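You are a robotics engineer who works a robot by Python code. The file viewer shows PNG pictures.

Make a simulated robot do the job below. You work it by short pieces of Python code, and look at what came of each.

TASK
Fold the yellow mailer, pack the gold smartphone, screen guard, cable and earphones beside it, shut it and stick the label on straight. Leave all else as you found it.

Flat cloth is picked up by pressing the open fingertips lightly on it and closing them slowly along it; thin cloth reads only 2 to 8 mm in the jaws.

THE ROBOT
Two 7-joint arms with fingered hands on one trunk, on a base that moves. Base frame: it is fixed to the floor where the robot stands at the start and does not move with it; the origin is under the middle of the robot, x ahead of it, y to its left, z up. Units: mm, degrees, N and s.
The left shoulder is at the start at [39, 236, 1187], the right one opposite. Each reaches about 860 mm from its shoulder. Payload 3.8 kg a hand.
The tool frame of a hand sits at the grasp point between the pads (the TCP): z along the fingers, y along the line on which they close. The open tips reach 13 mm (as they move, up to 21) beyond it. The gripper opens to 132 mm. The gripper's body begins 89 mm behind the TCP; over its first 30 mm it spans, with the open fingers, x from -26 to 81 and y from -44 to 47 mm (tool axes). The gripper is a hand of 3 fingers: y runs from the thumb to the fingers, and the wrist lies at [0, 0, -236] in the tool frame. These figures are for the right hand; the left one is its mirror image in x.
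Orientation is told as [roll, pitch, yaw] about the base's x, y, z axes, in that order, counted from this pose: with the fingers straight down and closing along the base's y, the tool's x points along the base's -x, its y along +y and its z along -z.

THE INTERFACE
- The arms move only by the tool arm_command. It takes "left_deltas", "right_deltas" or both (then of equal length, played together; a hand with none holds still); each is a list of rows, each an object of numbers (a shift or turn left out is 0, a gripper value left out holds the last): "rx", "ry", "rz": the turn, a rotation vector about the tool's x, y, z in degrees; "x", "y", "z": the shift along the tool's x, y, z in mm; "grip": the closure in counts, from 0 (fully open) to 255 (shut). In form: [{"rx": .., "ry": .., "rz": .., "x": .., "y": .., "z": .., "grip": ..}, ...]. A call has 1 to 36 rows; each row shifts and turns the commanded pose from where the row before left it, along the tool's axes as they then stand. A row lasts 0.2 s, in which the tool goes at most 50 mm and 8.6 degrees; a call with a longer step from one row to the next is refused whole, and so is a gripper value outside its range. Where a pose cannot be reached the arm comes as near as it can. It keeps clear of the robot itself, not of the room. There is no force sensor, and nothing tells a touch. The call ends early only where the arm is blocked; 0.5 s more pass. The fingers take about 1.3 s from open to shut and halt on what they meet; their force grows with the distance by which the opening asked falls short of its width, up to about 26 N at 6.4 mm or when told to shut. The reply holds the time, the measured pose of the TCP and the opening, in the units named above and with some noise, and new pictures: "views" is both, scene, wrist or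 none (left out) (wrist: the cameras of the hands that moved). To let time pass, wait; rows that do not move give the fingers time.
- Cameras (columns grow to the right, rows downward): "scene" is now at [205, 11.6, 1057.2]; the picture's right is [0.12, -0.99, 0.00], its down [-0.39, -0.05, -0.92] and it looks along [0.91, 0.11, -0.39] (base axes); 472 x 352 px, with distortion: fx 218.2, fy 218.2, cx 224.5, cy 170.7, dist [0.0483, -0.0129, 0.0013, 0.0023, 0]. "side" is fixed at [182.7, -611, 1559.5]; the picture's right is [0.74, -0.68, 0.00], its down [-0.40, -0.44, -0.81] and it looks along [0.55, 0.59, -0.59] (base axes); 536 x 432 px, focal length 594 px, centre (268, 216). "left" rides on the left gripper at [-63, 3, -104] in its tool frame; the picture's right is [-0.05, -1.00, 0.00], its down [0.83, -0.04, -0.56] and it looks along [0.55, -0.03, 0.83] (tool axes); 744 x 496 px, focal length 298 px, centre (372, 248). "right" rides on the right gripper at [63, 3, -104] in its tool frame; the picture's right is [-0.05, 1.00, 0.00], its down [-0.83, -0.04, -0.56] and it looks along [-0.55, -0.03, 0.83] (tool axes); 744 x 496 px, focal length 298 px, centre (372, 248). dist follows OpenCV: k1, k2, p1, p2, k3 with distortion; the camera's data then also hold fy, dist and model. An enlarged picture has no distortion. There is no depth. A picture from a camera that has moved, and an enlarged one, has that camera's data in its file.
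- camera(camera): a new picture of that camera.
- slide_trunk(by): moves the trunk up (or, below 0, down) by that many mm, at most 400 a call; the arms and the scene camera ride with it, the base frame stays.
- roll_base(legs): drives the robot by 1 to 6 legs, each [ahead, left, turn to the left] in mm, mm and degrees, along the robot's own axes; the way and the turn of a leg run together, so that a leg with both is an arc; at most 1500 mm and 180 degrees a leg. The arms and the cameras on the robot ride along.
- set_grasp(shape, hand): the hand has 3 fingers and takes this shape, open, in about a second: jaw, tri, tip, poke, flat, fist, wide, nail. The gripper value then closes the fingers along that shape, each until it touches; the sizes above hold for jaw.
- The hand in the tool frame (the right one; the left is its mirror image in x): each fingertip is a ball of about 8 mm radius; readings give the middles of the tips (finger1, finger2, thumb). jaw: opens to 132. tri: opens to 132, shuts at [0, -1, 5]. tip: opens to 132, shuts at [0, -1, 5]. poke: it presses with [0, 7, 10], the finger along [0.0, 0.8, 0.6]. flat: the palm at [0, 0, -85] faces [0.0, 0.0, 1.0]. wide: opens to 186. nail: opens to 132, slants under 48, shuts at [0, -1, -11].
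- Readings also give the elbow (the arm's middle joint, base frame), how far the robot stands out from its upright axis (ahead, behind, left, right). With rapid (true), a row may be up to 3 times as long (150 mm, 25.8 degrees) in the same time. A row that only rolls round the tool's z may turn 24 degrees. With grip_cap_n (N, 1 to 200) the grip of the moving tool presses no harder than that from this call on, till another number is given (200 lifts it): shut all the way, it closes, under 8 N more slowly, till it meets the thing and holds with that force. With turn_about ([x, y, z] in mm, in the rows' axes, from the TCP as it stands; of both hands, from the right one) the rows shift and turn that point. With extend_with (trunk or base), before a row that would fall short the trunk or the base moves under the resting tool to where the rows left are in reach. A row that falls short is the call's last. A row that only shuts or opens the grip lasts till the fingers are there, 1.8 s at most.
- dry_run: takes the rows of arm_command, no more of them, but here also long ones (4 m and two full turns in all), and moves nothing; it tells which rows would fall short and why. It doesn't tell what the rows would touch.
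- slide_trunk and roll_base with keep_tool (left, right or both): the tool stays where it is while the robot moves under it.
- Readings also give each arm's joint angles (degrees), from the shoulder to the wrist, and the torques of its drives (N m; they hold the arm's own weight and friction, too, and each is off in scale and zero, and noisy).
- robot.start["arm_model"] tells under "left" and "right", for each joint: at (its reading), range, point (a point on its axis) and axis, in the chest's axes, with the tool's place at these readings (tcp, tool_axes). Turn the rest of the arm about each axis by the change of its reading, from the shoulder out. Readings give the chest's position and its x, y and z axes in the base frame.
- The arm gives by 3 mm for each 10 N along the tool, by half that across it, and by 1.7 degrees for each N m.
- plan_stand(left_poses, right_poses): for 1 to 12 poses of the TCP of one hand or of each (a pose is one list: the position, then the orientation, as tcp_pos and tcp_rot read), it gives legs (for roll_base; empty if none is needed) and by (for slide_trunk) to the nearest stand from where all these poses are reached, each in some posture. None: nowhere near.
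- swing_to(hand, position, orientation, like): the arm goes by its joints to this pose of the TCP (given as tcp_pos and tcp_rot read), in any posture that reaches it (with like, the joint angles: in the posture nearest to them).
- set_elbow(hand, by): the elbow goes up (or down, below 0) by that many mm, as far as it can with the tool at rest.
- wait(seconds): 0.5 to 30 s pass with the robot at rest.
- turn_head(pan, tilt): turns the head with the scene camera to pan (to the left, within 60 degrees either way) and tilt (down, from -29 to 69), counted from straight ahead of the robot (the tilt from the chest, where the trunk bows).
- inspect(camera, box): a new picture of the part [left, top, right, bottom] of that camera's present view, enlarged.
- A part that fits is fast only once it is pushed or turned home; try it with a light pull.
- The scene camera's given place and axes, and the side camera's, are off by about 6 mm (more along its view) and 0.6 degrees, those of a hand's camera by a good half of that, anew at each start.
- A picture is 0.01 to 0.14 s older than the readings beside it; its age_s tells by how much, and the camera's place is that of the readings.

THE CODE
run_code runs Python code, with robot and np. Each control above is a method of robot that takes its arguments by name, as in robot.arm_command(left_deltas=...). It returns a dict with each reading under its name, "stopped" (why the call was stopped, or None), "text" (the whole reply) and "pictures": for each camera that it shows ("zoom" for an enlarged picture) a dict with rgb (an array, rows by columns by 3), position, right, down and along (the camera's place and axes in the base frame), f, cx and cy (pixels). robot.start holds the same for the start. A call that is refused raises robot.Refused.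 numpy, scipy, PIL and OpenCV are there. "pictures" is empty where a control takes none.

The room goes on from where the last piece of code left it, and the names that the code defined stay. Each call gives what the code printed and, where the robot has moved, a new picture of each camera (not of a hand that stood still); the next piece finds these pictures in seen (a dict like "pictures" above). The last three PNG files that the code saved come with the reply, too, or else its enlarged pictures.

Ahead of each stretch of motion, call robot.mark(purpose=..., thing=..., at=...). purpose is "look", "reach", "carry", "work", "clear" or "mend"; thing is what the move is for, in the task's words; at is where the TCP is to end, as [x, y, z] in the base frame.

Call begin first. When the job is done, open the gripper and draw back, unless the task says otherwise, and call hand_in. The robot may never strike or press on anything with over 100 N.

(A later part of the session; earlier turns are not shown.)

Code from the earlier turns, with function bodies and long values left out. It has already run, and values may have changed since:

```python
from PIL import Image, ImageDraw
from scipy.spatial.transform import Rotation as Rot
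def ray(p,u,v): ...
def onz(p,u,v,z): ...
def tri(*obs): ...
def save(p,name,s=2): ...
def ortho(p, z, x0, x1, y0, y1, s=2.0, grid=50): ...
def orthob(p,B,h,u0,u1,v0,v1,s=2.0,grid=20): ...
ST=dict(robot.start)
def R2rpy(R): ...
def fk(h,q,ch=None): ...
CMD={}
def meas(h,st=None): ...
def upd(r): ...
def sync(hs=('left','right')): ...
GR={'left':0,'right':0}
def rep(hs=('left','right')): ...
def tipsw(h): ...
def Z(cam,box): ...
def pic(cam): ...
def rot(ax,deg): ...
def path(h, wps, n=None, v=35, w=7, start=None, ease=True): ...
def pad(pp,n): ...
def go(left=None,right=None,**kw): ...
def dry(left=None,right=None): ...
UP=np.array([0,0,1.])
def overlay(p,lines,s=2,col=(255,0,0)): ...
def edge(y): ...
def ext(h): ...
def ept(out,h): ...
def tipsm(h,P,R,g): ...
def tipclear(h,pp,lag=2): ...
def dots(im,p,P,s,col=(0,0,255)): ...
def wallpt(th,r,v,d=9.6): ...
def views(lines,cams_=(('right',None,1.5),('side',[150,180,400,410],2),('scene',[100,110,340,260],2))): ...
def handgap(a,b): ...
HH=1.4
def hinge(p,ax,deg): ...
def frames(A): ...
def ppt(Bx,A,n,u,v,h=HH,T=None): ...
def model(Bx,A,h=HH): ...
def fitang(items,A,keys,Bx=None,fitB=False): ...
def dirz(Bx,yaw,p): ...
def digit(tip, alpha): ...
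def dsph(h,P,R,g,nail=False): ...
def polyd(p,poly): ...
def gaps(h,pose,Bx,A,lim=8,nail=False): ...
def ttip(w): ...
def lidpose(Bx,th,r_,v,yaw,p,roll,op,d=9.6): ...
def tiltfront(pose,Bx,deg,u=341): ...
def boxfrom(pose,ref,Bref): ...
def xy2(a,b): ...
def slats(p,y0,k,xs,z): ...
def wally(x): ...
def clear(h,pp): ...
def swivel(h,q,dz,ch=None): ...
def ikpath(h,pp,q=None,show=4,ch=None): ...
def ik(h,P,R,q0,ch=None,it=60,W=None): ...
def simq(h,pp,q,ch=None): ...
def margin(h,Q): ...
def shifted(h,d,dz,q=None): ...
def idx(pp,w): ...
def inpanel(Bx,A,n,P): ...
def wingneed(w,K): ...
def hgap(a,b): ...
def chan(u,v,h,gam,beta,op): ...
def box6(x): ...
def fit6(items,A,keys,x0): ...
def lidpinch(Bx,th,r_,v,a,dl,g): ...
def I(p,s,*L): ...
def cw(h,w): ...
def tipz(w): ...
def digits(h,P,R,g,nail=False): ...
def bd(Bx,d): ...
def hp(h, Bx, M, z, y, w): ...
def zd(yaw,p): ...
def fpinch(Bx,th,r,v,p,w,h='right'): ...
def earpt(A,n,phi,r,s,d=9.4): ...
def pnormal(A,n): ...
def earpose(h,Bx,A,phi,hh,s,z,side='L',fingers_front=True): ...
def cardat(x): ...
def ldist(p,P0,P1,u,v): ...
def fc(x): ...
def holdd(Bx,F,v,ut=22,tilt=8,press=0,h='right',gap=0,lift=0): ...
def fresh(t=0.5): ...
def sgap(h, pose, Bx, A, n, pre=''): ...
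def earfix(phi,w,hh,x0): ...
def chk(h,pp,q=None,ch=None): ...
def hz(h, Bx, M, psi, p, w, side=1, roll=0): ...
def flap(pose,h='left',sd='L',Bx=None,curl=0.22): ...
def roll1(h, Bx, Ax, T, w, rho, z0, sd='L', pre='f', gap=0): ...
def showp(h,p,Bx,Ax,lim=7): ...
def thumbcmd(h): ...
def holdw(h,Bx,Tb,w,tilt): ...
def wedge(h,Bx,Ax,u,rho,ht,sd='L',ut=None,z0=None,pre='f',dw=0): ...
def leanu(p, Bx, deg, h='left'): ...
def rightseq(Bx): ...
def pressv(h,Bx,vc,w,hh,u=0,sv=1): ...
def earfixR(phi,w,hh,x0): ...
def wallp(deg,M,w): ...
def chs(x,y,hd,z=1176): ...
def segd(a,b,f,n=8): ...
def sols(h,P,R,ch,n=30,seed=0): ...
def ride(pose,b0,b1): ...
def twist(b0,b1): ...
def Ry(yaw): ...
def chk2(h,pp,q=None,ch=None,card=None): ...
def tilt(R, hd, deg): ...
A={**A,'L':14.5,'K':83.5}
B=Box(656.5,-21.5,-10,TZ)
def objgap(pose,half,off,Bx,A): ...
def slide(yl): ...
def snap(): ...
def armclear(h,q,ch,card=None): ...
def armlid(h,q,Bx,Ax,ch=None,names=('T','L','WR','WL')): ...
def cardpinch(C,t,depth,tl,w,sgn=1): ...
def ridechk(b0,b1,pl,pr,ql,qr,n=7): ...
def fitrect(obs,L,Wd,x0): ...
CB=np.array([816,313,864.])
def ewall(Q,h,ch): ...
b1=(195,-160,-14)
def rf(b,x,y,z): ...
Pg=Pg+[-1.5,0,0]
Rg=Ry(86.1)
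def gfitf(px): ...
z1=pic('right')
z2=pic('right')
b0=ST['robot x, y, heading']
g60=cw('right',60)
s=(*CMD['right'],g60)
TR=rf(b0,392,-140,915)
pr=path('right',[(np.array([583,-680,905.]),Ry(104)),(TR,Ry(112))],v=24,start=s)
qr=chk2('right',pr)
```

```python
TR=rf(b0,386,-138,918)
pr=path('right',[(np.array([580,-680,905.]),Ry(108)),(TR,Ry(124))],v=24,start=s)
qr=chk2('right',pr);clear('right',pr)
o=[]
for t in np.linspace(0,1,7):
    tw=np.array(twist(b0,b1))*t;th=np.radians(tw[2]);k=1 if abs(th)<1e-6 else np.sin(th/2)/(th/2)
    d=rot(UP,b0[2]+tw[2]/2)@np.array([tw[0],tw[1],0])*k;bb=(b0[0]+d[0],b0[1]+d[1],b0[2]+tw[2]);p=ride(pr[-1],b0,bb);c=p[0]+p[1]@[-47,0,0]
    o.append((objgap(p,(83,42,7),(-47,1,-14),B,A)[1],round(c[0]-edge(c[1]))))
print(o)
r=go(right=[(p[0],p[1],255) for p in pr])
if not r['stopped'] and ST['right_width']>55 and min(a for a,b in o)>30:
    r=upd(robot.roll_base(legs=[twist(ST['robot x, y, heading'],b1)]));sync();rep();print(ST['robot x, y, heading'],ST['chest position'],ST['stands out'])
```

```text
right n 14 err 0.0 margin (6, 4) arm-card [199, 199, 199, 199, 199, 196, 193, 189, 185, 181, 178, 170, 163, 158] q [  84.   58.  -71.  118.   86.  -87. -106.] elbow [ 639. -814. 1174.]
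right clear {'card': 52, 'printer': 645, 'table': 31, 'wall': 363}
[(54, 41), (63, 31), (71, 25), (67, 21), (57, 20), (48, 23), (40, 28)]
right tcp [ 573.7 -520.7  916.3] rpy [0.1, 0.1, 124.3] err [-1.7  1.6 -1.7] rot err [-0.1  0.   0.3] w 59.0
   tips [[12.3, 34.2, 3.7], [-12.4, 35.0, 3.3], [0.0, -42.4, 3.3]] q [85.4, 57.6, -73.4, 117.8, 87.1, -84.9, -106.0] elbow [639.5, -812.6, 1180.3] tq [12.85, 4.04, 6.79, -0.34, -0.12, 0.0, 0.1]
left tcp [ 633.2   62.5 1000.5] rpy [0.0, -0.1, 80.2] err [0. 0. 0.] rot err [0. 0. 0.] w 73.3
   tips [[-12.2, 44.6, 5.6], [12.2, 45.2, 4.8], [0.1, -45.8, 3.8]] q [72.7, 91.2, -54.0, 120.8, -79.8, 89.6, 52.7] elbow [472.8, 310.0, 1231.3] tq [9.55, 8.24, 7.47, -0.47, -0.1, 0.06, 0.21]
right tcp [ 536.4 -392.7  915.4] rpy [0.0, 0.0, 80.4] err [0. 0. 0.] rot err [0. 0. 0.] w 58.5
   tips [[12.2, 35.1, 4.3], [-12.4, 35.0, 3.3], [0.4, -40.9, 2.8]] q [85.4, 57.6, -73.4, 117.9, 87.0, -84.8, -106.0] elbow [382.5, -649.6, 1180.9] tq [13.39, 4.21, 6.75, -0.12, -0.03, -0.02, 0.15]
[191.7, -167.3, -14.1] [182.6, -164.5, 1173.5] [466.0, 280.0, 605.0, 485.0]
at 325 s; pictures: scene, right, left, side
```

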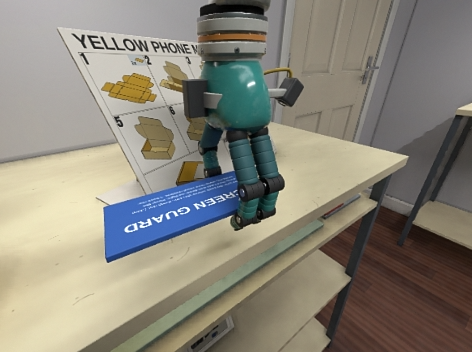

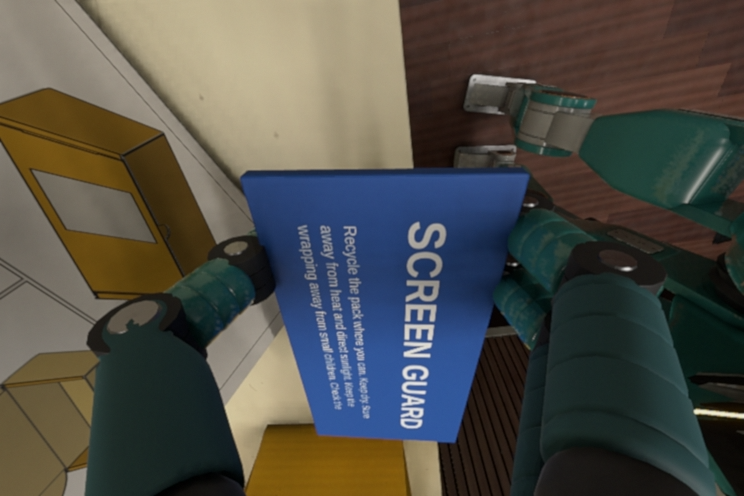

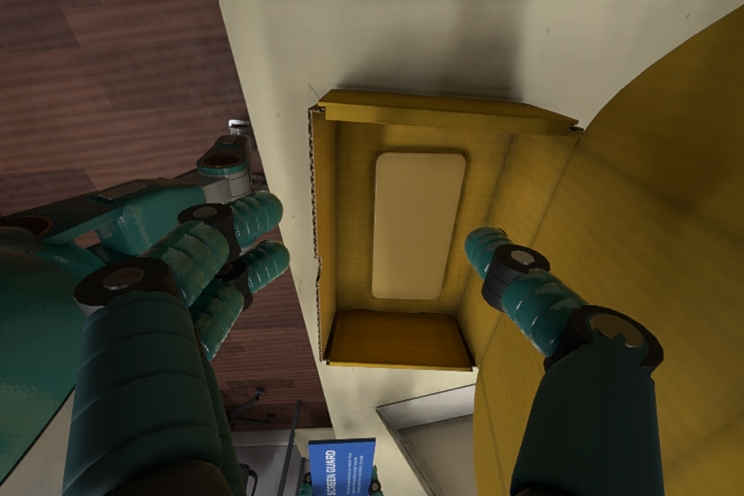

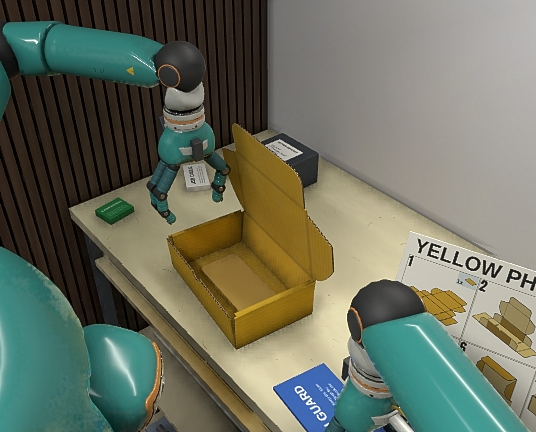

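```python
robot.mark(purpose='look',thing='yellow mailer',at=[float(x) for x in CMD['right'][0]])
upd(robot.turn_head(pan=45,tilt=26))
pl_=pic('left');im=orthob(pl_,B,11.2,-90,90,-130,130,4,20);Image.fromarray(im).save('a.png')
Image.fromarray(overlay(pl_,model(B,A),1.5)).save('b.png')
```

```text
at 327 s; pictures: scene, side, a.png, b.png
```

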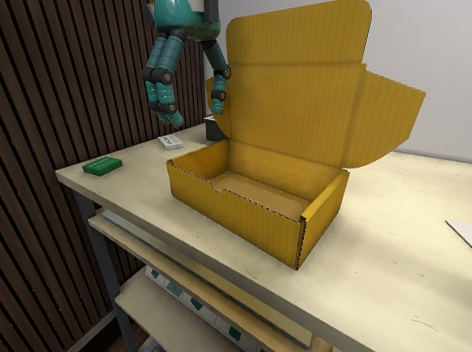

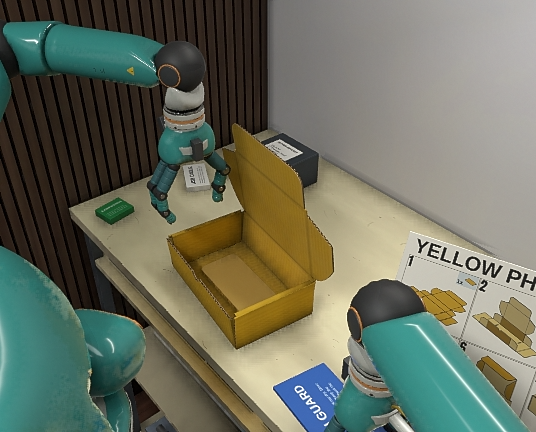

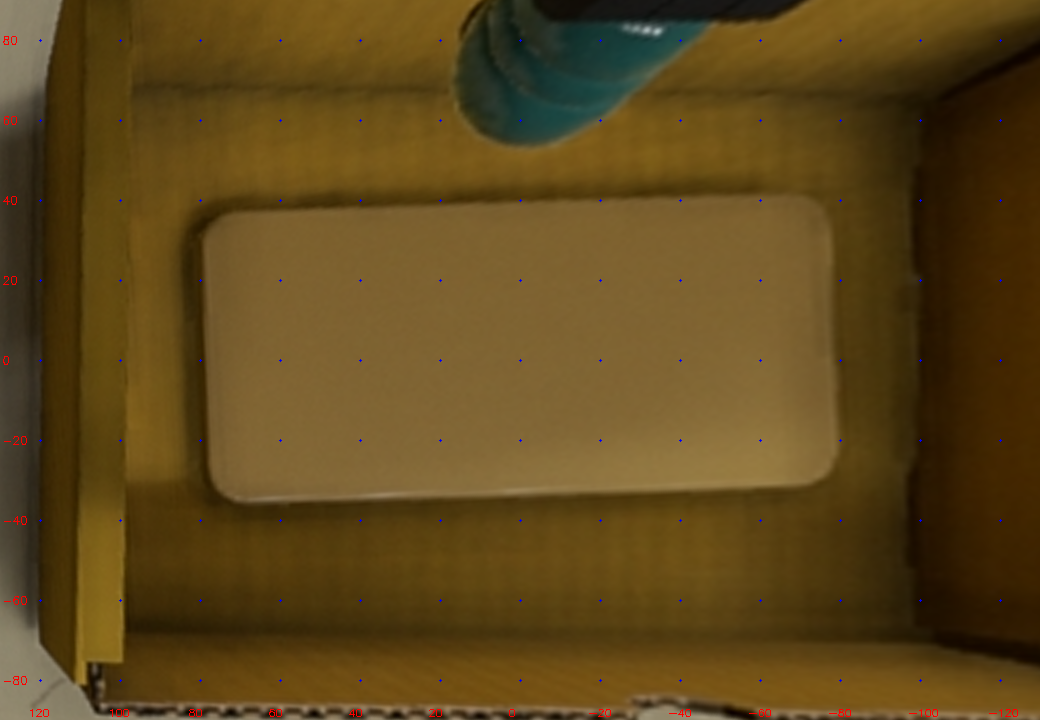

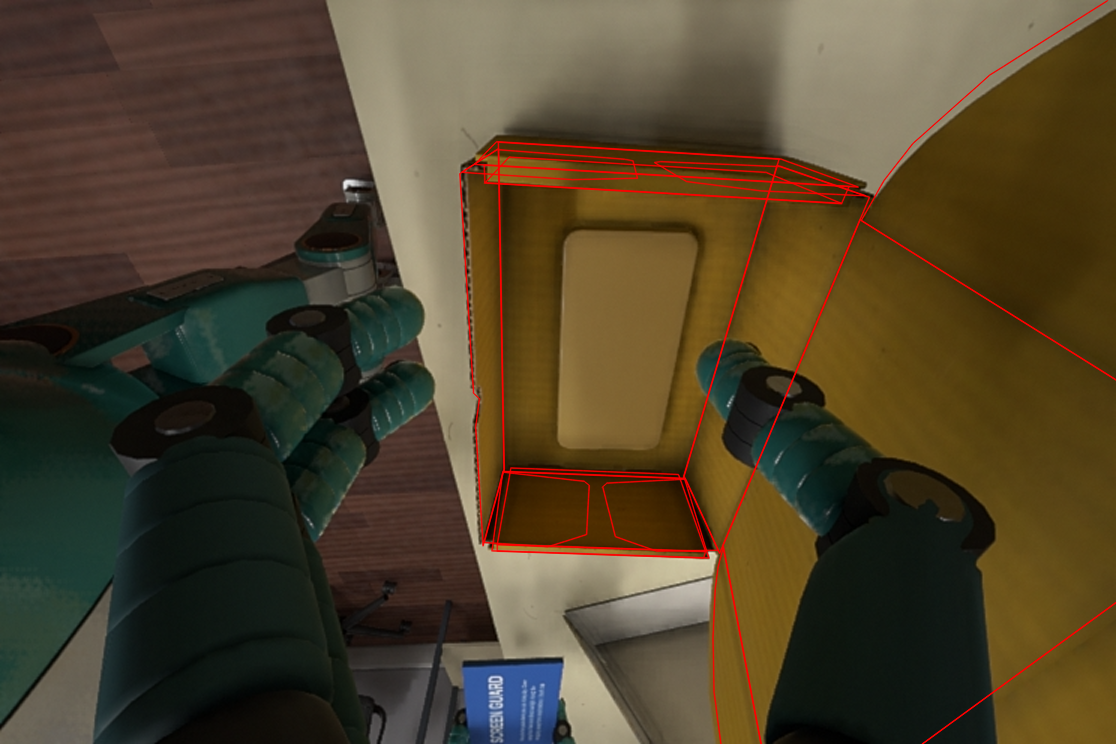

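```python
zc=Z('scene',[70,125,200,190]);save(zc,'a.png',2.4)
Rb=Ry(80);Rl=rot(B.R[:,0],-7)@rot(B.R[:,1],-3.5)@Rb;print(np.round(B.R.T@Rl[:,2],2))
s=(*CMD['right'],g60)
W=[(np.array([548,-300,955.]),Ry(80)),(B.w([-50,-170,112]),Rb),(B.w([-24,-70,110]),Rb),(B.w([-11,-47,88]),rot(B.R[:,0],-3)@rot(B.R[:,1],-2)@Rb),(B.w([3,-45,31]),Rl)]
pr=path('right',W,v=25,start=s);Q,E,em=simq('right',pr,np.array(ST['right_joint angles']));chk2('right',pr);clear('right',pr)
for p,a in zip(pr,Q): print(np.round(B.b(p[0])),gaps('right',p,B,A,14),objgap(p,(83,42,5),(-47.6,1,-14),B,A),armlid('right',a,B,A))
p=pr[-1];print([np.round(B.b(p[0]+p[1]@np.array(c)),1) for c in ((-130,42,-12),(-130,-42,-6),(35,42,-16),(35,-42,-9))])
pl=path('left',[(np.array([655,190,985.]),Ry(72)),(CB+[-35,-15,95],Ry(62)),(CB+[0,0,60],Ry(60))],n=14)
Q,E,em=simq('left',pl,np.array(ST['left_joint angles']));print(em,[ewall([a],'left',None) for a in Q],np.round(Q[-1]));clear('left',pl);print([gaps('left',p,B,A,25) for p in pl if gaps('left',p,B,A,25)])
print(min(hgap(a,b) for a,b in zip(pad(pl,len(pr)),pr)))
```

```text
[ 0.06 -0.12 -0.99]
right n 20 err 0.0 margin (9, 2) arm-card [168, 167, 165, 163, 160, 158, 157, 157, 157, 155, 154, 153, 153, 153, 153, 157, 158, 159, 160, 162] q [ 104.  -13.  -81.   39.   86.  -87. -112.] elbow [ 461. -269. 1159.]
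right clear {'card': 46, 'printer': 234, 'table': 15, 'wall': 345}
[ -55. -373.   73.] {} ('card', 43) 214
[ -56. -358.   82.] {} ('card', 48) 205
[ -57. -341.   90.] {} ('card', 53) 196
[ -58. -323.   98.] {} ('card', 56) 186
[ -58. -303.  104.] {} ('card', 59) 175
[ -59. -281.  106.] {} ('S1R', 55) 163
[ -58. -258.  108.] {} ('S1R', 46) 151
[ -57. -234.  110.] {} ('S1R', 47) 141
[ -55. -209.  111.] {} ('S1R', 48) 122
[ -52. -184.  112.] {} ('S1R', 48) 104
[ -48. -160.  112.] {} ('S1R', 49) 86
[ -44. -134.  112.] {} ('S1R', 49) 70
[ -37. -110.  111.] {} ('S1R', 49) 58
[-31. -88. 111.] {} ('S1R', 48) 48
[-23. -69. 110.] {} ('S1R', 47) 41
[-15. -51.  97.] {} ('F', 36) 34
[ -8. -47.  81.] {'L': (10, 'th mid')} ('S2L', 26) 29
[ -3. -46.  65.] {'L': (8, 'th mid')} ('S2L', 23) 26
[  1. -45.  48.] {'F': (13, 'f2 mid'), 'L': (7, 'th mid')} ('S2L', 22) 25
[  3. -45.  31.] {'base': (12, 'f2 tip'), 'F': (9, 'f2 mid'), 'K': (12, 'th mid'), 'L': (7, 'th mid'), 'T': (13, 'body')} ('base', 19) 23
[array([-39.7,  85.2,  24.5]), array([44.6, 85.1, 23.6]), array([-39.9, -78.1,  48.6]), array([ 44.4, -78.3,  46.7])]
0.02995837573120614 [37, 30, 24, 21, 19, 18, 18, 21, 26, 31, 33, 37, 43, 43] [ 69.  77. -60.  46. -86.  86. -31.]
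left clear {'card': 343, 'printer': 35, 'table': 62, 'wall': 3}
[]
296
at 327 s; pictures: a.png
```

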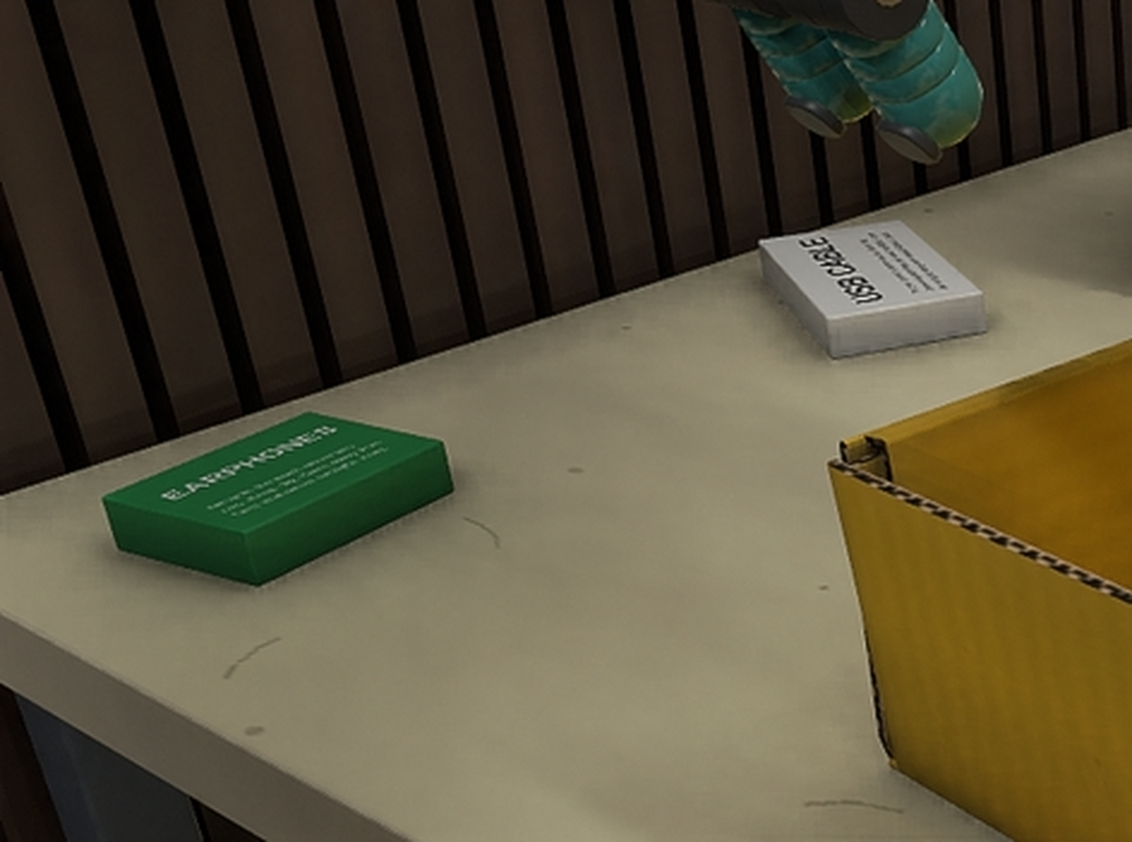

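```python
S_=2.4
def hgt(p,b,t):
    a=onz(p,b[0]/S_,b[1]/S_,850);o,d=ray(p,t[0]/S_,t[1]/S_);k=np.linalg.norm((a-o)[:2])/np.linalg.norm(d[:2]);return round((o+d*k)[2]-850,1)
hc=hgt(zc,(832,359),(827,320));he=hgt(zc,(258,586),(244,533));print('heights',hc,he)
print('cable',[np.round(onz(zc,u/S_,v/S_,850+hc),1).tolist() for u,v in [(758,239),(899,221),(985,295),(827,320)]])
print('ear',[np.round(onz(zc,u/S_,v/S_,850+he),1).tolist() for u,v in [(103,499),(311,412),(444,440),(244,533)]])
zs=Z('side',[150,115,370,355]);print([np.round(tri((zs,a/2,b/2),(zc,c/S_,d/S_))[0],1).tolist() for (a,b),(c,d) in zip([(258,181),(335,174),(355,251),(273,262)],[(758,239),(899,221),(985,295),(827,320)])])
CB=np.array([815,311,864.])
pl=path('left',[(np.array([645,185,1000.]),Ry(135)),(np.array([705,262,985.]),Ry(200)),(CB+[-10,-5,62],Ry(240))],v=45,w=8.3,ease=False)
Q,E,em=simq('left',pl,np.array(ST['left_joint angles']));print(len(pl),em,[ewall([a],'left',None) for a in Q],np.round(Q[-1]));clear('left',pl);print([gaps('left',p,B,A,25) for p in pl if gaps('left',p,B,A,25)])
print(min(hgap(a,b) for a,b in zip(pad(pl,len(pr)),pr)))
n=max(len(pl),len(pr));print(dry(left=pad(pl,n),right=pad([(p[0],p[1],255) for p in pr],n))['text'][:400])
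```

```text
heights 12.7 14.1
cable [[820.1, 366.1, 862.7], [860.6, 338.6, 862.7], [814.2, 259.0, 862.7], [771.6, 285.4, 862.7]]
ear [[583.6, 342.4, 864.1], [643.9, 350.4, 864.1], [649.9, 302.1, 864.1], [590.0, 294.0, 864.1]]
[[816.9, 362.0, 864.1], [857.6, 335.7, 864.0], [812.4, 257.7, 863.6], [769.4, 282.3, 863.7]]
20 0.023603837111070516 [37, 30, 25, 22, 20, 18, 18, 17, 17, 17, 17, 18, 18, 19, 21, 24, 28, 30, 35, 45] [ 69.  81. -63.  53. -83.  84. 152.]
left clear {'card': 342, 'printer': 22, 'table': 64, 'wall': 43}
[]
233
every row is in reach
left fingertips at the last pose, as now bent (base frame): [[839.0, 273.0, 921.0], [851.0, 294.0, 921.0], [766.0, 329.0, 922.0]]
right fingertips at the last pose, as now bent (base frame): [[615.0, -73.0, 876.0], [620.0, -50.0, 873.0], [692.0, -74.0, 880.0]]
every row is in reach
left fingertips at the last pose, as now bent (base frame): [[839.0, 273.0, 921.0], [851.0, 294.0, 921.0], [766.0, 329.0, 922.0]]
right fingertips at the last pose, as now bent (base frame): [[615.0, -73.0, 876.0], [620.0, -50.0, 873.0], [692.0, -74.0, 880.0]]
at 327 s; pictures: scene, side, 600_zoom.png
```

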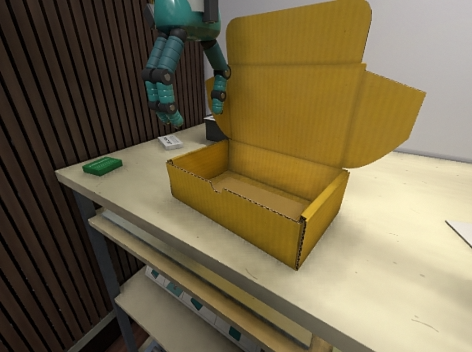

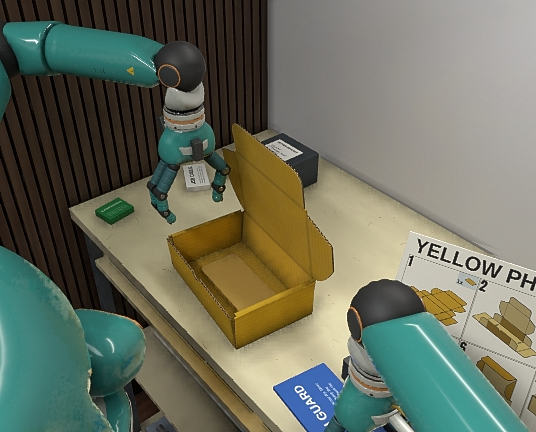

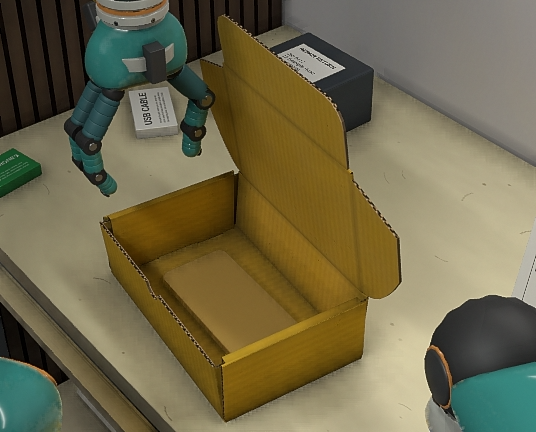

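```python
robot.mark(purpose='carry',thing='screen guard',at=[float(x) for x in pr[-1][0]])
r=go(left=pl,right=[(p[0],p[1],255) for p in pr]);print(np.round([B.b(t) for t in tipsw('right')],1),ext('right'))
V=views(model(B,A),(('right',None,1.5),('side',[150,115,370,355],2)))
pl_=pic('left');Image.fromarray(ortho(pl_,863,740,900,230,390,5,20)).save('c.png')
```

```text
left tcp [807.2 305.9 926.4] rpy [0.4, -0.1, -119.9] err [ 2.2 -0.1  0.4] rot err [-0.3 -0.3  0.1] w 73.3
   tips [[-12.2, 44.6, 5.6], [12.2, 45.2, 4.8], [0.1, -45.8, 3.8]] q [69.1, 79.6, -63.2, 51.7, -83.4, 84.4, 151.6] elbow [510.3, 285.6, 1185.0] tq [11.82, 11.96, 6.24, -0.05, -0.1, -0.03, 0.23]
right tcp [650.9 -66.5 881.7] rpy [-3.4, 7.1, 80.1] err [-0.7 -0.2  0.7] rot err [-0.1  0.1  0.1] w 58.6
   tips [[12.2, 35.1, 4.3], [-12.4, 35.0, 3.3], [0.4, -40.9, 2.8]] q [103.9, -13.7, -79.9, 37.5, 85.7, -87.0, -112.4] elbow [458.3, -268.4, 1160.9] tq [13.91, 5.19, 4.15, -0.26, -0.17, -0.07, 0.19]
[[-32.5 -58.2  26.9]
 [-32.5 -33.7  24.8]
 [ 43.3 -45.7  31.4]] [-0.3  0.2  0.2]
at 331 s; pictures: scene, right, left, side, a.png, b.png, c.png
```

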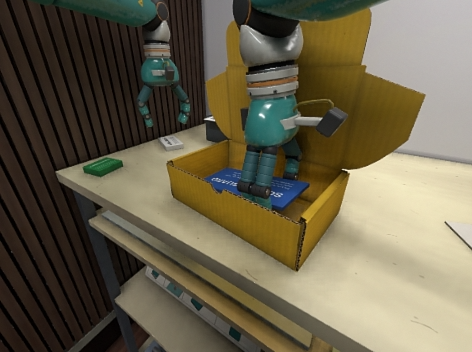

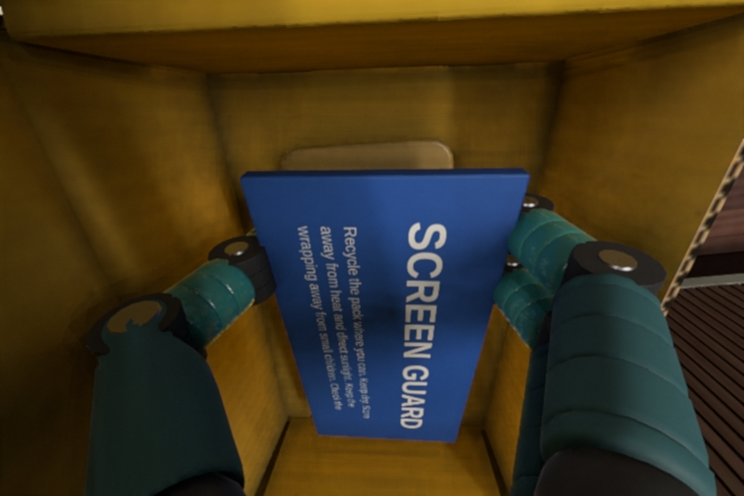

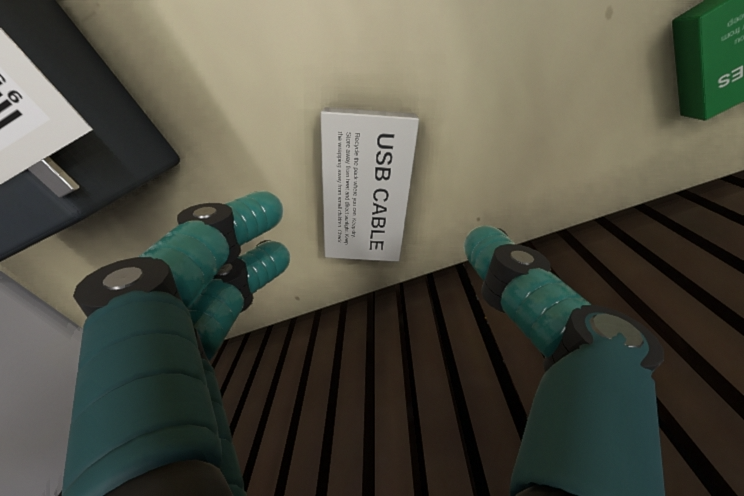

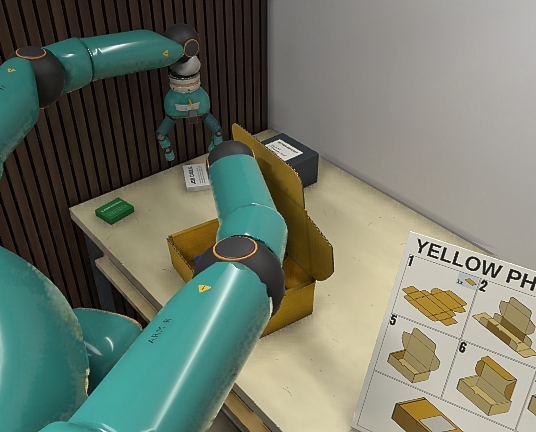

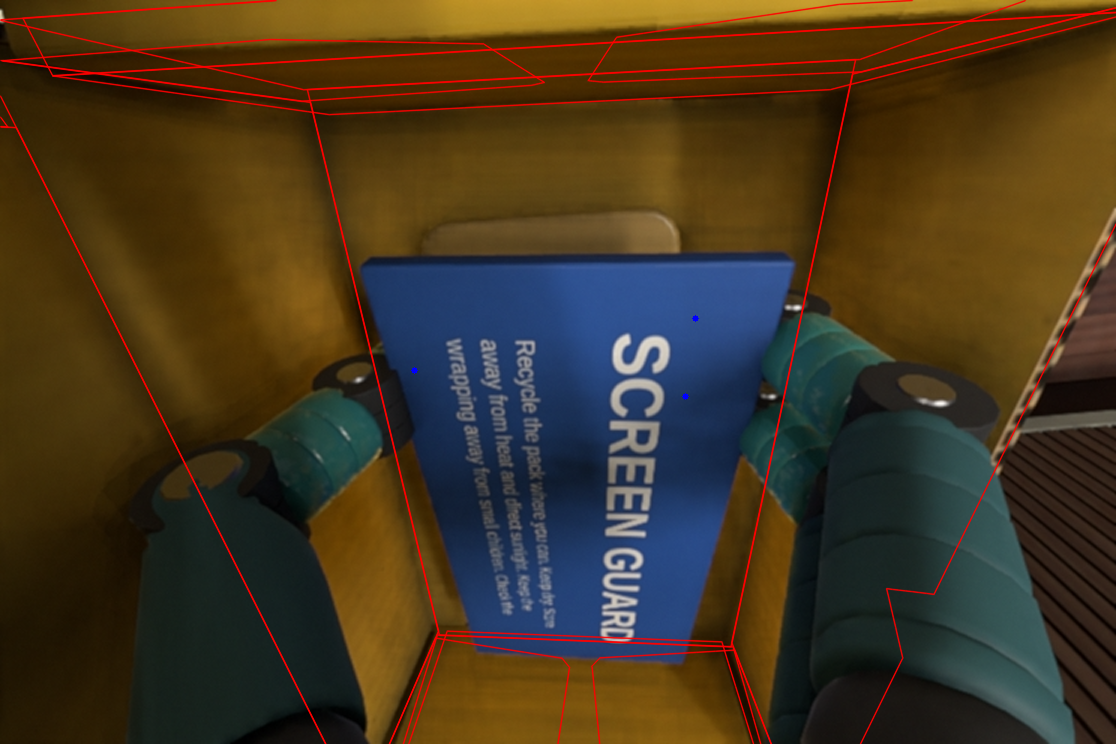

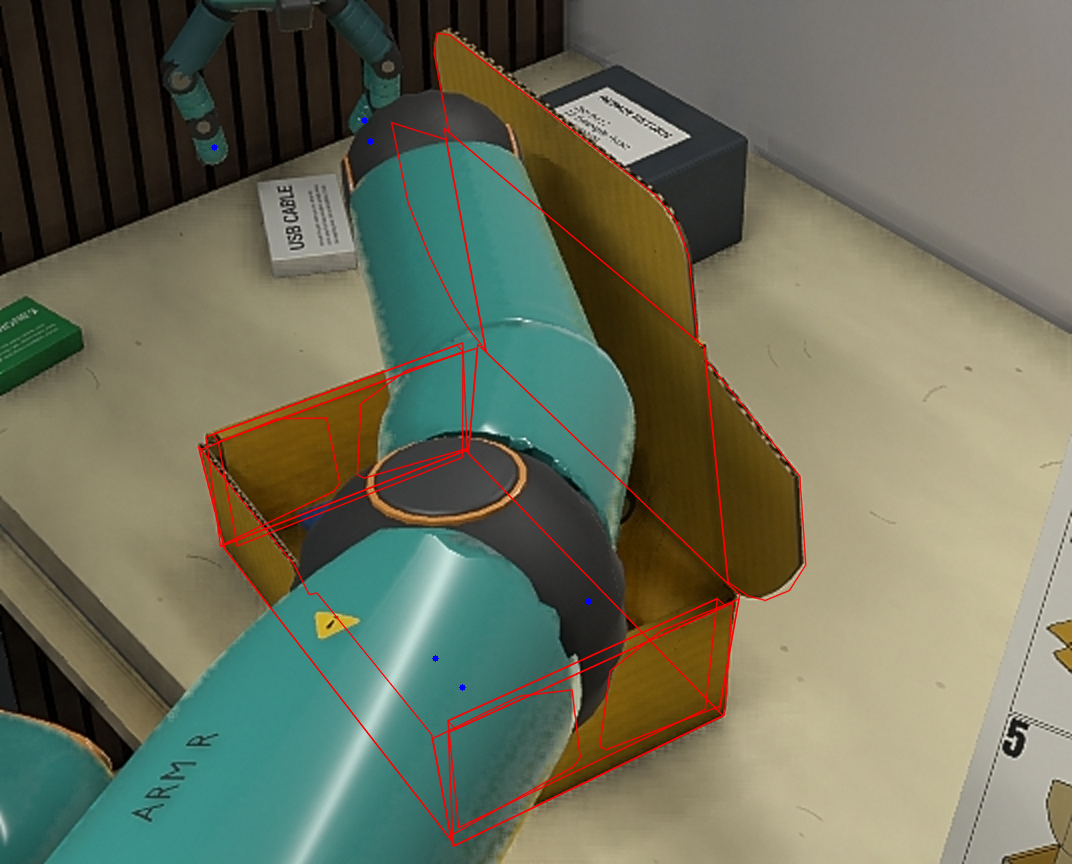

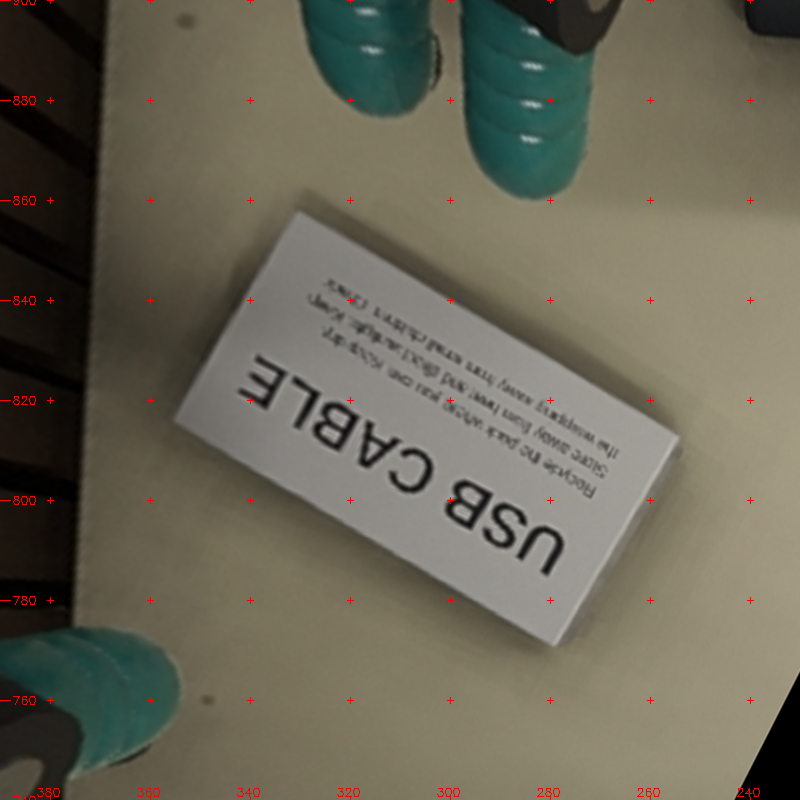

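```python
Rl2=rot(B.R[:,0],-4)@rot(B.R[:,1],-2.5)@Rb
pr=[(B.w([3,-45,hh]),R_,cw('right',w)) for hh,R_,w in ((30,Rl,60),(29.5,Rl,66),(29,Rl,72),(27,Rl2,78),(24,Rl2,84),(22,Rl2,89),(22,Rl2,93))]
CB=np.array([813.2,304.7,862.5]);Rc=Ry(239.2);g64=cw('left',64)
pl=path('left',[(CB+[0,0,25],Rc,g64),(CB,Rc,g64)],n=7)
robot.mark(purpose='carry',thing='screen guard',at=[float(x) for x in pr[-1][0]])
r=go(left=pl,right=pr);print(np.round([B.b(t) for t in tipsw('right')],1),ext('right'));print(np.round(tipsw('left'),1),ext('left'))
```

```text
left tcp [815.1 304.7 864.4] rpy [0.7, -0.1, -120.5] err [1.9 0.  1.9] rot err [-0.4 -0.6  0.3] w 63.9
   tips [[-11.7, 39.3, 5.1], [11.6, 41.3, 3.8], [0.0, -40.9, 4.0]] q [65.2, 73.5, -63.7, 44.7, -83.6, 78.6, 148.0] elbow [518.9, 269.7, 1155.8] tq [10.34, 10.85, 5.03, 0.51, 0.15, 0.11, 0.17]
right tcp [651.9 -66.1 871.5] rpy [-2.5, 3.9, 80.2] err [ 0.3  0.2 -0.5] rot err [ 0.1 -0.   0.2] w 92.3
   tips [[12.1, 53.9, 4.7], [-12.5, 54.2, 4.6], [-0.1, -55.5, 3.5]] q [101.5, -11.1, -79.3, 41.4, 85.3, -84.4, -111.5] elbow [466.9, -283.1, 1150.1] tq [14.1, 3.58, 4.48, -0.44, -0.07, -0.09, 0.15]
[[-50.4 -57.5  15.3]
 [-50.8 -32.9  13.7]
 [ 58.8 -44.5  20.4]] [0.1 0.  0.7]
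[[843.1 274.6 859.8]
 [856.6 293.7 861.1]
 [779.9 325.4 859.9]] [0.7 0.8 4. ]
at 333 s; pictures: scene, right, left, side
```

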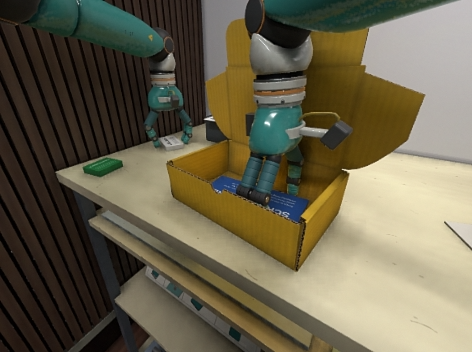

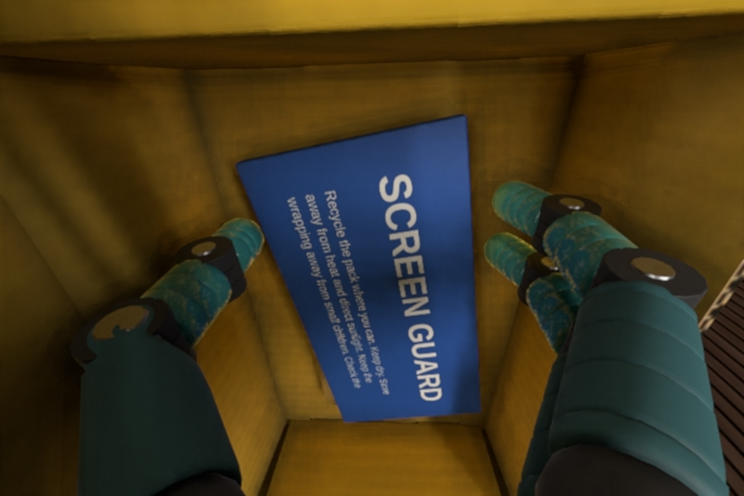

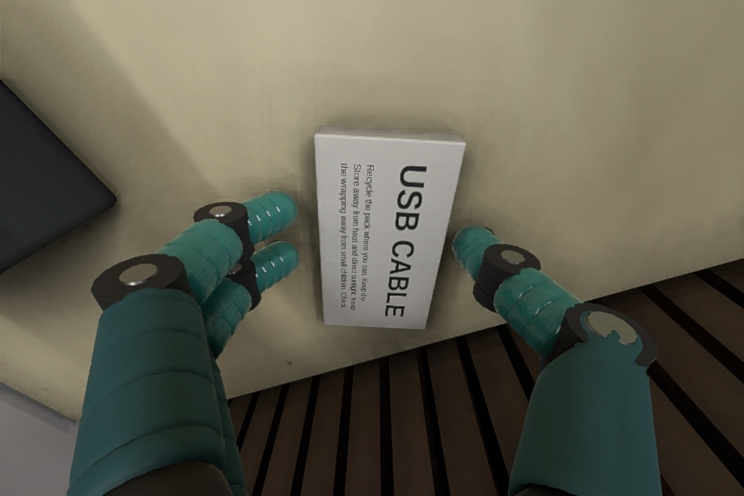

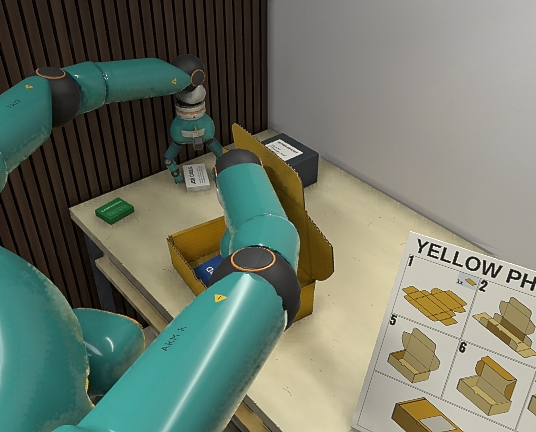

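```python
pr_=pic('right');Image.fromarray(orthob(pr_,B,16.5,-90,90,-130,130,4,20)).save('a.png')
x,res=fitrect([(pr_,237,163,(-1,-1)),(pr_,467,116,(-1,1)),(pr_,481,412,(1,1)),(pr_,344,422,(1,-1))],166,83,np.r_[B.w([0,0,16]),0,0,85.]);print(x,res,np.round(B.b(x[:3]),1))
Rq=Rot.from_euler('xyz',x[3:],degrees=True).as_matrix();print([np.round(B.b(x[:3]+Rq@[a*83,b*41.5,0]),1) for a,b in((-1,-1),(-1,1),(1,1),(1,-1))])
```

```text
[ 6.546e+02 -2.430e+01  8.694e+02 -0.000e+00  3.000e-01  8.910e+01] [-0.   0.   0.1 -0.3 -1.3  0.4  1.3  0.1] [-1.4 -3.1 19.4]
[array([ 52.7, -78.5,  19.8]), array([-29.2, -91.6,  19.8]), array([-55.5,  72.3,  19. ]), array([26.5, 85.4, 19. ])]
at 333 s; pictures: a.png
```

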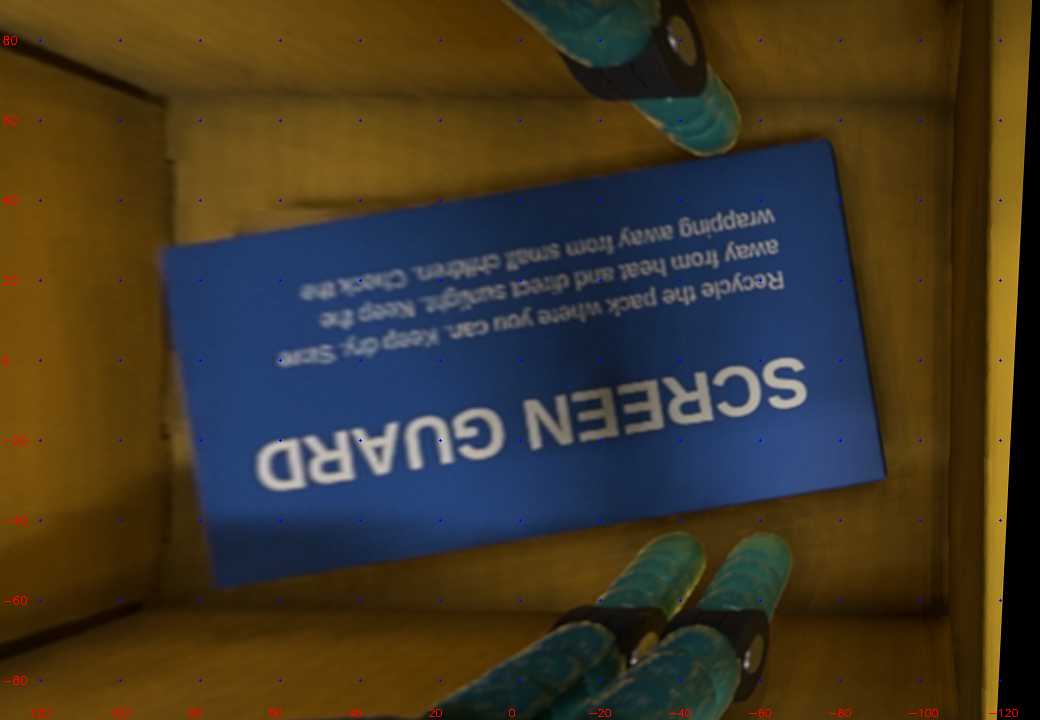

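```python
def wingp(h,Bx,Ax,s,d,beta,w,back=0,gam=0):
    sd='L' if h=='left' else 'R';sv=1 if h=='left' else -1;T=frames(Ax)['W'+sd];b=np.radians(beta)
    z=T[:3,:3]@np.array([-np.sin(b),-sv*np.cos(b),0]);y=T[:3,:3]@np.array([0,0,1.])
    M=(T@np.array([139.8+s,sv*(104.5+d),HH,1]))[:3]-z*back
    if gam: 
        Rg_=rot(T[:3,0],sv*gam);z=Rg_@z;y=Rg_@y
    return hp(h,Bx,M,z,y,w)
def AW(W,phi): return {**A,'WL':W,'WR':W,'L':phi+90-A['K']}
phi0=A['K']+A['L']-90;print(phi0)
SW,DW,BETA=100,36,76
keys=[(0,phi0),(30,5),(60,1),(94,1),(94,14),(94,27),(94,40)]
def wingpath(h,start=None):
    return [wingp(h,B,AW(W_,ph),SW,DW,BETA,0) for W_,ph in keys]
for h in('left','right'):
    print(h,[(np.round(p[0]).tolist(),np.round(R2rpy(p[1])).tolist()) for p in wingpath(h)[::3]])
    print([{k:v for k,v in gaps(h,p,B,AW(*k_),14).items() if k[0]!='W'} for p,k_ in zip(wingpath(h),keys)]);clear(h,wingpath(h))
print([hgap(a,b) for a,b in zip(wingpath('left'),wingpath('right'))])
q_={'left':np.array([75,80,-65,90,-80,90,50.]),'right':np.array([95,40,-75,80,88,-88,-100.])}
for b1 in ((100,-120,-8),(120,-120,-8),(100,-60,-8),(130,-100,0),(100,-130,5),(130,-60,-10)):
    ch=chs(*b1);hc_=rf(b1,150,0,1075);o=[b1]
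    for h in('left','right'):
        K_=wingpath(h);q,e,ea,el=ik(h,K_[0][0],K_[0][1],q_[h],ch);pp=path(h,K_[1:],start=K_[0]);Q,E,em=simq(h,pp,q,ch)
        o+=[h,round(e),round(em,1),margin(h,Q),'wall',ewall(Q,h,ch) if h=='left' else round(min(armclear(h,a,ch) for a in Q)),'head',round(min(min(segd(*fk(h,a,ch)[2][4:6],lambda c:np.linalg.norm(c-hc_)) for a in Q),999)),np.round(Q[-1]).tolist()]
    print(*o)
```

```text
8.0
left [([744.0, 107.0, 1023.0], [-8.0, 14.0, 78.0]), ([714.0, 72.0, 1023.0], [0.0, 15.0, 174.0]), ([658.0, 82.0, 976.0], [4.0, 54.0, 177.0])]
[{}, {}, {}, {}, {}, {}, {}]
left clear {'card': 317, 'printer': 132, 'table': 106, 'wall': 182}
right [([695.0, -172.0, 1023.0], [-8.0, -14.0, 82.0]), ([678.0, -129.0, 1023.0], [0.0, -15.0, -14.0]), ([622.0, -119.0, 976.0], [4.0, -54.0, -17.0])]
[{}, {}, {}, {}, {}, {}, {}]
right clear {'card': 49, 'printer': 292, 'table': 106, 'wall': 317}
[237, 209, 152, 98, 98, 98, 98]
(100, -120, -8) left 0 0.1 (3, 7) wall -14 head 337 [50.0, 78.0, -48.0, 130.0, -152.0, 65.0, 169.0] right 0 0.0 (25, 6) wall 143 head 197 [106.0, 20.0, -93.0, 101.0, 41.0, -89.0, 28.0]
(120, -120, -8) left 0 0.1 (3, 7) wall -20 head 324 [45.0, 78.0, -43.0, 134.0, -153.0, 68.0, 168.0] right 0 0.0 (22, 6) wall 142 head 180 [106.0, 20.0, -93.0, 105.0, 41.0, -92.0, 31.0]
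(100, -60, -8) left 0 0.1 (3, 7) wall -33 head 295 [55.0, 66.0, -50.0, 129.0, -155.0, 76.0, 168.0] right 0 0.0 (25, 6) wall 143 head 191 [101.0, 30.0, -91.0, 110.0, 37.0, -90.0, 26.0]
(130, -100, 0) left 0 0.0 (3, 7) wall -23 head 286 [62.0, 68.0, -58.0, 130.0, -154.0, 70.0, 169.0] right 0 0.1 (15, 6) wall 140 head 161 [102.0, 30.0, -92.0, 116.0, 40.0, -100.0, 35.0]
(100, -130, 5) left 0 0.1 (5, 7) wall 5 head 319 [72.0, 66.0, -68.0, 119.0, -150.0, 58.0, 166.0] right 0 0.1 (16, 6) wall 140 head 193 [101.0, 31.0, -92.0, 110.0, 41.0, -98.0, 34.0]
(130, -60, -10) left 0 0.0 (3, 7) wall -39 head 278 [47.0, 67.0, -43.0, 137.0, -157.0, 82.0, 168.0] right 0 0.0 (21, 6) wall 142 head 162 [102.0, 28.0, -92.0, 114.0, 37.0, -93.0, 29.0]
at 333 s; pictures: none, as the robot has not moved
```

```python
keys=[(0,phi0),(30,5),(60,1),(93,1),(93,13),(93,25),(93,36)]
res=[]
for BETA in (76,84):
  for hd in (0,12,24):
    for x in (40,80,120):
      for y in (-200,-140,-80):
        b1=(x,y,hd);ch=chs(*b1);hc_=rf(b1,150,0,1075);o=[];ok=True
        for h in('left','right'):
            K_=wingpath(h);q,e,ea,el=ik(h,K_[0][0],K_[0][1],q_[h],ch)
            if e>1 or q[3]<22: ok=False;break
            pp=path(h,K_[1:],start=K_[0],w=8.4,ease=False);Q,E,em=simq(h,pp,q,ch)
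            o+=[margin(h,Q),ewall(Q[::3],h,ch) if h=='left' else 0,round(segd(*fk(h,Q[-1],ch)[2][4:6],lambda c:np.linalg.norm(c-hc_))),round(q[3])]
        if ok: res.append((min(o[0][0]*2,o[1],o[4][0]*2,o[6]-150),BETA,b1,o))
for r_ in sorted(res,reverse=True)[:12]: print(r_)
```

```text
(44, 84, (120, -200, 0), [(22, 7), 44, 397, 56, (23, 6), 0, 236, 61])
(34, 84, (80, -200, 0), [(23, 6), 59, 422, 30, (17, 4), 0, 262, 42])
(27, 84, (120, -140, 12), [(23, 7), 27, 334, 28, (19, 6), 0, 222, 87])
(24, 84, (80, -140, 0), [(20, 7), 24, 381, 37, (24, 6), 0, 258, 54])
(22, 76, (120, -200, 0), [(11, 7), 38, 381, 50, (21, 6), 0, 213, 68])
(15, 76, (80, -140, 0), [(10, 7), 15, 361, 28, (25, 6), 0, 232, 61])
(8, 84, (120, -140, 0), [(15, 7), 8, 353, 60, (23, 6), 0, 223, 70])
(1, 84, (120, -80, 12), [(15, 7), 1, 298, 29, (19, 6), 0, 225, 92])
(1, 76, (120, -140, 0), [(6, 7), 1, 334, 55, (19, 6), 0, 196, 76])
(-2, 84, (80, -80, 0), [(13, 7), -2, 345, 38, (24, 6), 0, 256, 62])
(-10, 76, (80, -80, 0), [(4, 7), -10, 322, 33, (25, 6), 0, 227, 67])
(-17, 84, (120, -80, 0), [(8, 7), -17, 313, 60, (23, 6), 0, 218, 76])
at 333 s; pictures: none, as the robot has not moved
```

```python
BETA=84;g93=cw('right',93)
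for h in('left','right'): print([{k:v for k,v in gaps(h,p,B,AW(*k_),14).items() if k[0]!='W'} for p,k_ in zip(wingpath(h),keys)])
RW=wingp('right',B,AW(0,phi0),SW,DW,BETA,50,back=52)
pr=path('right',[(B.w([1,-45,52]),Rl2,g93),(B.w([-17,-48,105]),rot(B.R[:,1],-3)@Rb,g93),(B.w([-32,-105,185]),Rb,cw('right',70)),(B.w([5,-150,232]),Rb,cw('right',52)),RW],v=36)
Q,E,em=simq('right',pr,np.array(ST['right_joint angles']));chk2('right',pr);clear('right',pr);print([gaps('right',p,B,A,14) for p in pr])
PL,RL=CMD['left'];n=len(pr)
pl=[(PL,RL,255)]*6+path('left',[(PL+[-3,-2,22],RL,255)],n=n-6,start=(PL,RL,255))
robot.mark(purpose='reach',thing='cable',at=[float(x) for x in PL])
r=go(left=[(PL,RL,255)],grip_cap_n=200);print(np.round(tipsw('left'),1),ext('left'));z1=pic('left')
robot.mark(purpose='carry',thing='cable',at=[float(x) for x in B.w([8,-35,31])])
r=go(left=path('left',[(PL+[-3,-2,24],RL,255)],n=4),right=pr);z2=pic('left');print(ext('left'))
Image.fromarray(np.hstack([z['rgb'][100:380,230:530] for z in(z1,z2)])).resize((1500,700)).save('a.png')
```

```text
[{'T': (12, 'body')}, {'T': (11, 'body')}, {'T': (9, 'body')}, {'T': (5, 'body')}, {'T': (5, 'body')}, {'T': (5, 'body')}, {'T': (5, 'body')}]
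[{'T': (12, 'body')}, {'T': (11, 'body')}, {'T': (9, 'body')}, {'T': (5, 'body')}, {'T': (5, 'body')}, {'T': (5, 'body')}, {'T': (5, 'body')}]
right n 11 err 0.0 margin (13, 2) arm-card [154, 155, 157, 164, 172, 181, 194, 199, 199, 196, 185] q [ 109.   20.  -65.   71.   91.  -92. -110.] elbow [ 483. -435. 1249.]
right clear {'card': 89, 'printer': 235, 'table': 27, 'wall': 311}
[{'F': (5, 'f2 mid'), 'K': (4, 'th dist'), 'L': (2, 'th mid'), 'T': (11, 'body')}, {'F': (6, 'f2 dist'), 'L': (3, 'th mid')}, {'F': (12, 'f2 tip'), 'L': (11, 'th mid')}, {}, {}, {}, {}, {}, {}, {}, {}]
left tcp [815.4 304.4 863.5] rpy [0.6, -0.1, -120.5] err [ 2.2 -0.3  1. ] rot err [-0.4 -0.5  0.3] w 53.2
   tips [[-12.2, 34.2, 5.0], [12.2, 35.6, 5.2], [0.2, -34.9, 4.0]] q [65.1, 73.7, -63.7, 45.1, -83.6, 78.6, 148.2] elbow [524.2, 270.0, 1154.2] tq [10.98, 10.9, 4.5, -0.38, -0.13, 0.17, 0.19]
[[838.7 276.5 858.9]
 [852.3 296.8 858.7]
 [785.5 322.3 859.1]] [ 0.7 -0.3  3.8]
left tcp [811.6 303.1 886.7] rpy [0.2, 0.0, -120.6] err [1.4 0.4 0.2] rot err [-0.1 -0.2  0.2] w 44.0
   tips [[-12.1, 29.4, 5.0], [12.5, 29.5, 5.2], [0.1, -30.2, 4.2]] q [66.5, 76.5, -63.4, 49.0, -83.6, 80.7, 150.1] elbow [513.7, 281.2, 1167.0] tq [12.37, 12.15, 6.27, -0.26, -0.01, 0.04, 0.18]
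right tcp [ 688.1 -176.1 1076. ] rpy [-8.0, -6.1, 81.0] err [ 0.8 -0.5  1.6] rot err [0.2 0.  0.2] w 50.5
   tips [[12.5, 33.4, 5.0], [-11.9, 32.8, 4.8], [0.1, -34.3, 4.3]] q [109.5, 20.6, -65.7, 71.5, 91.3, -91.8, -110.0] elbow [486.5, -436.4, 1250.7] tq [15.85, 5.8, 6.48, -0.47, -0.15, 0.11, 0.2]
[ 0.3  0.1 -0.5]
at 337 s; pictures: scene, right, left, side, a.png
```

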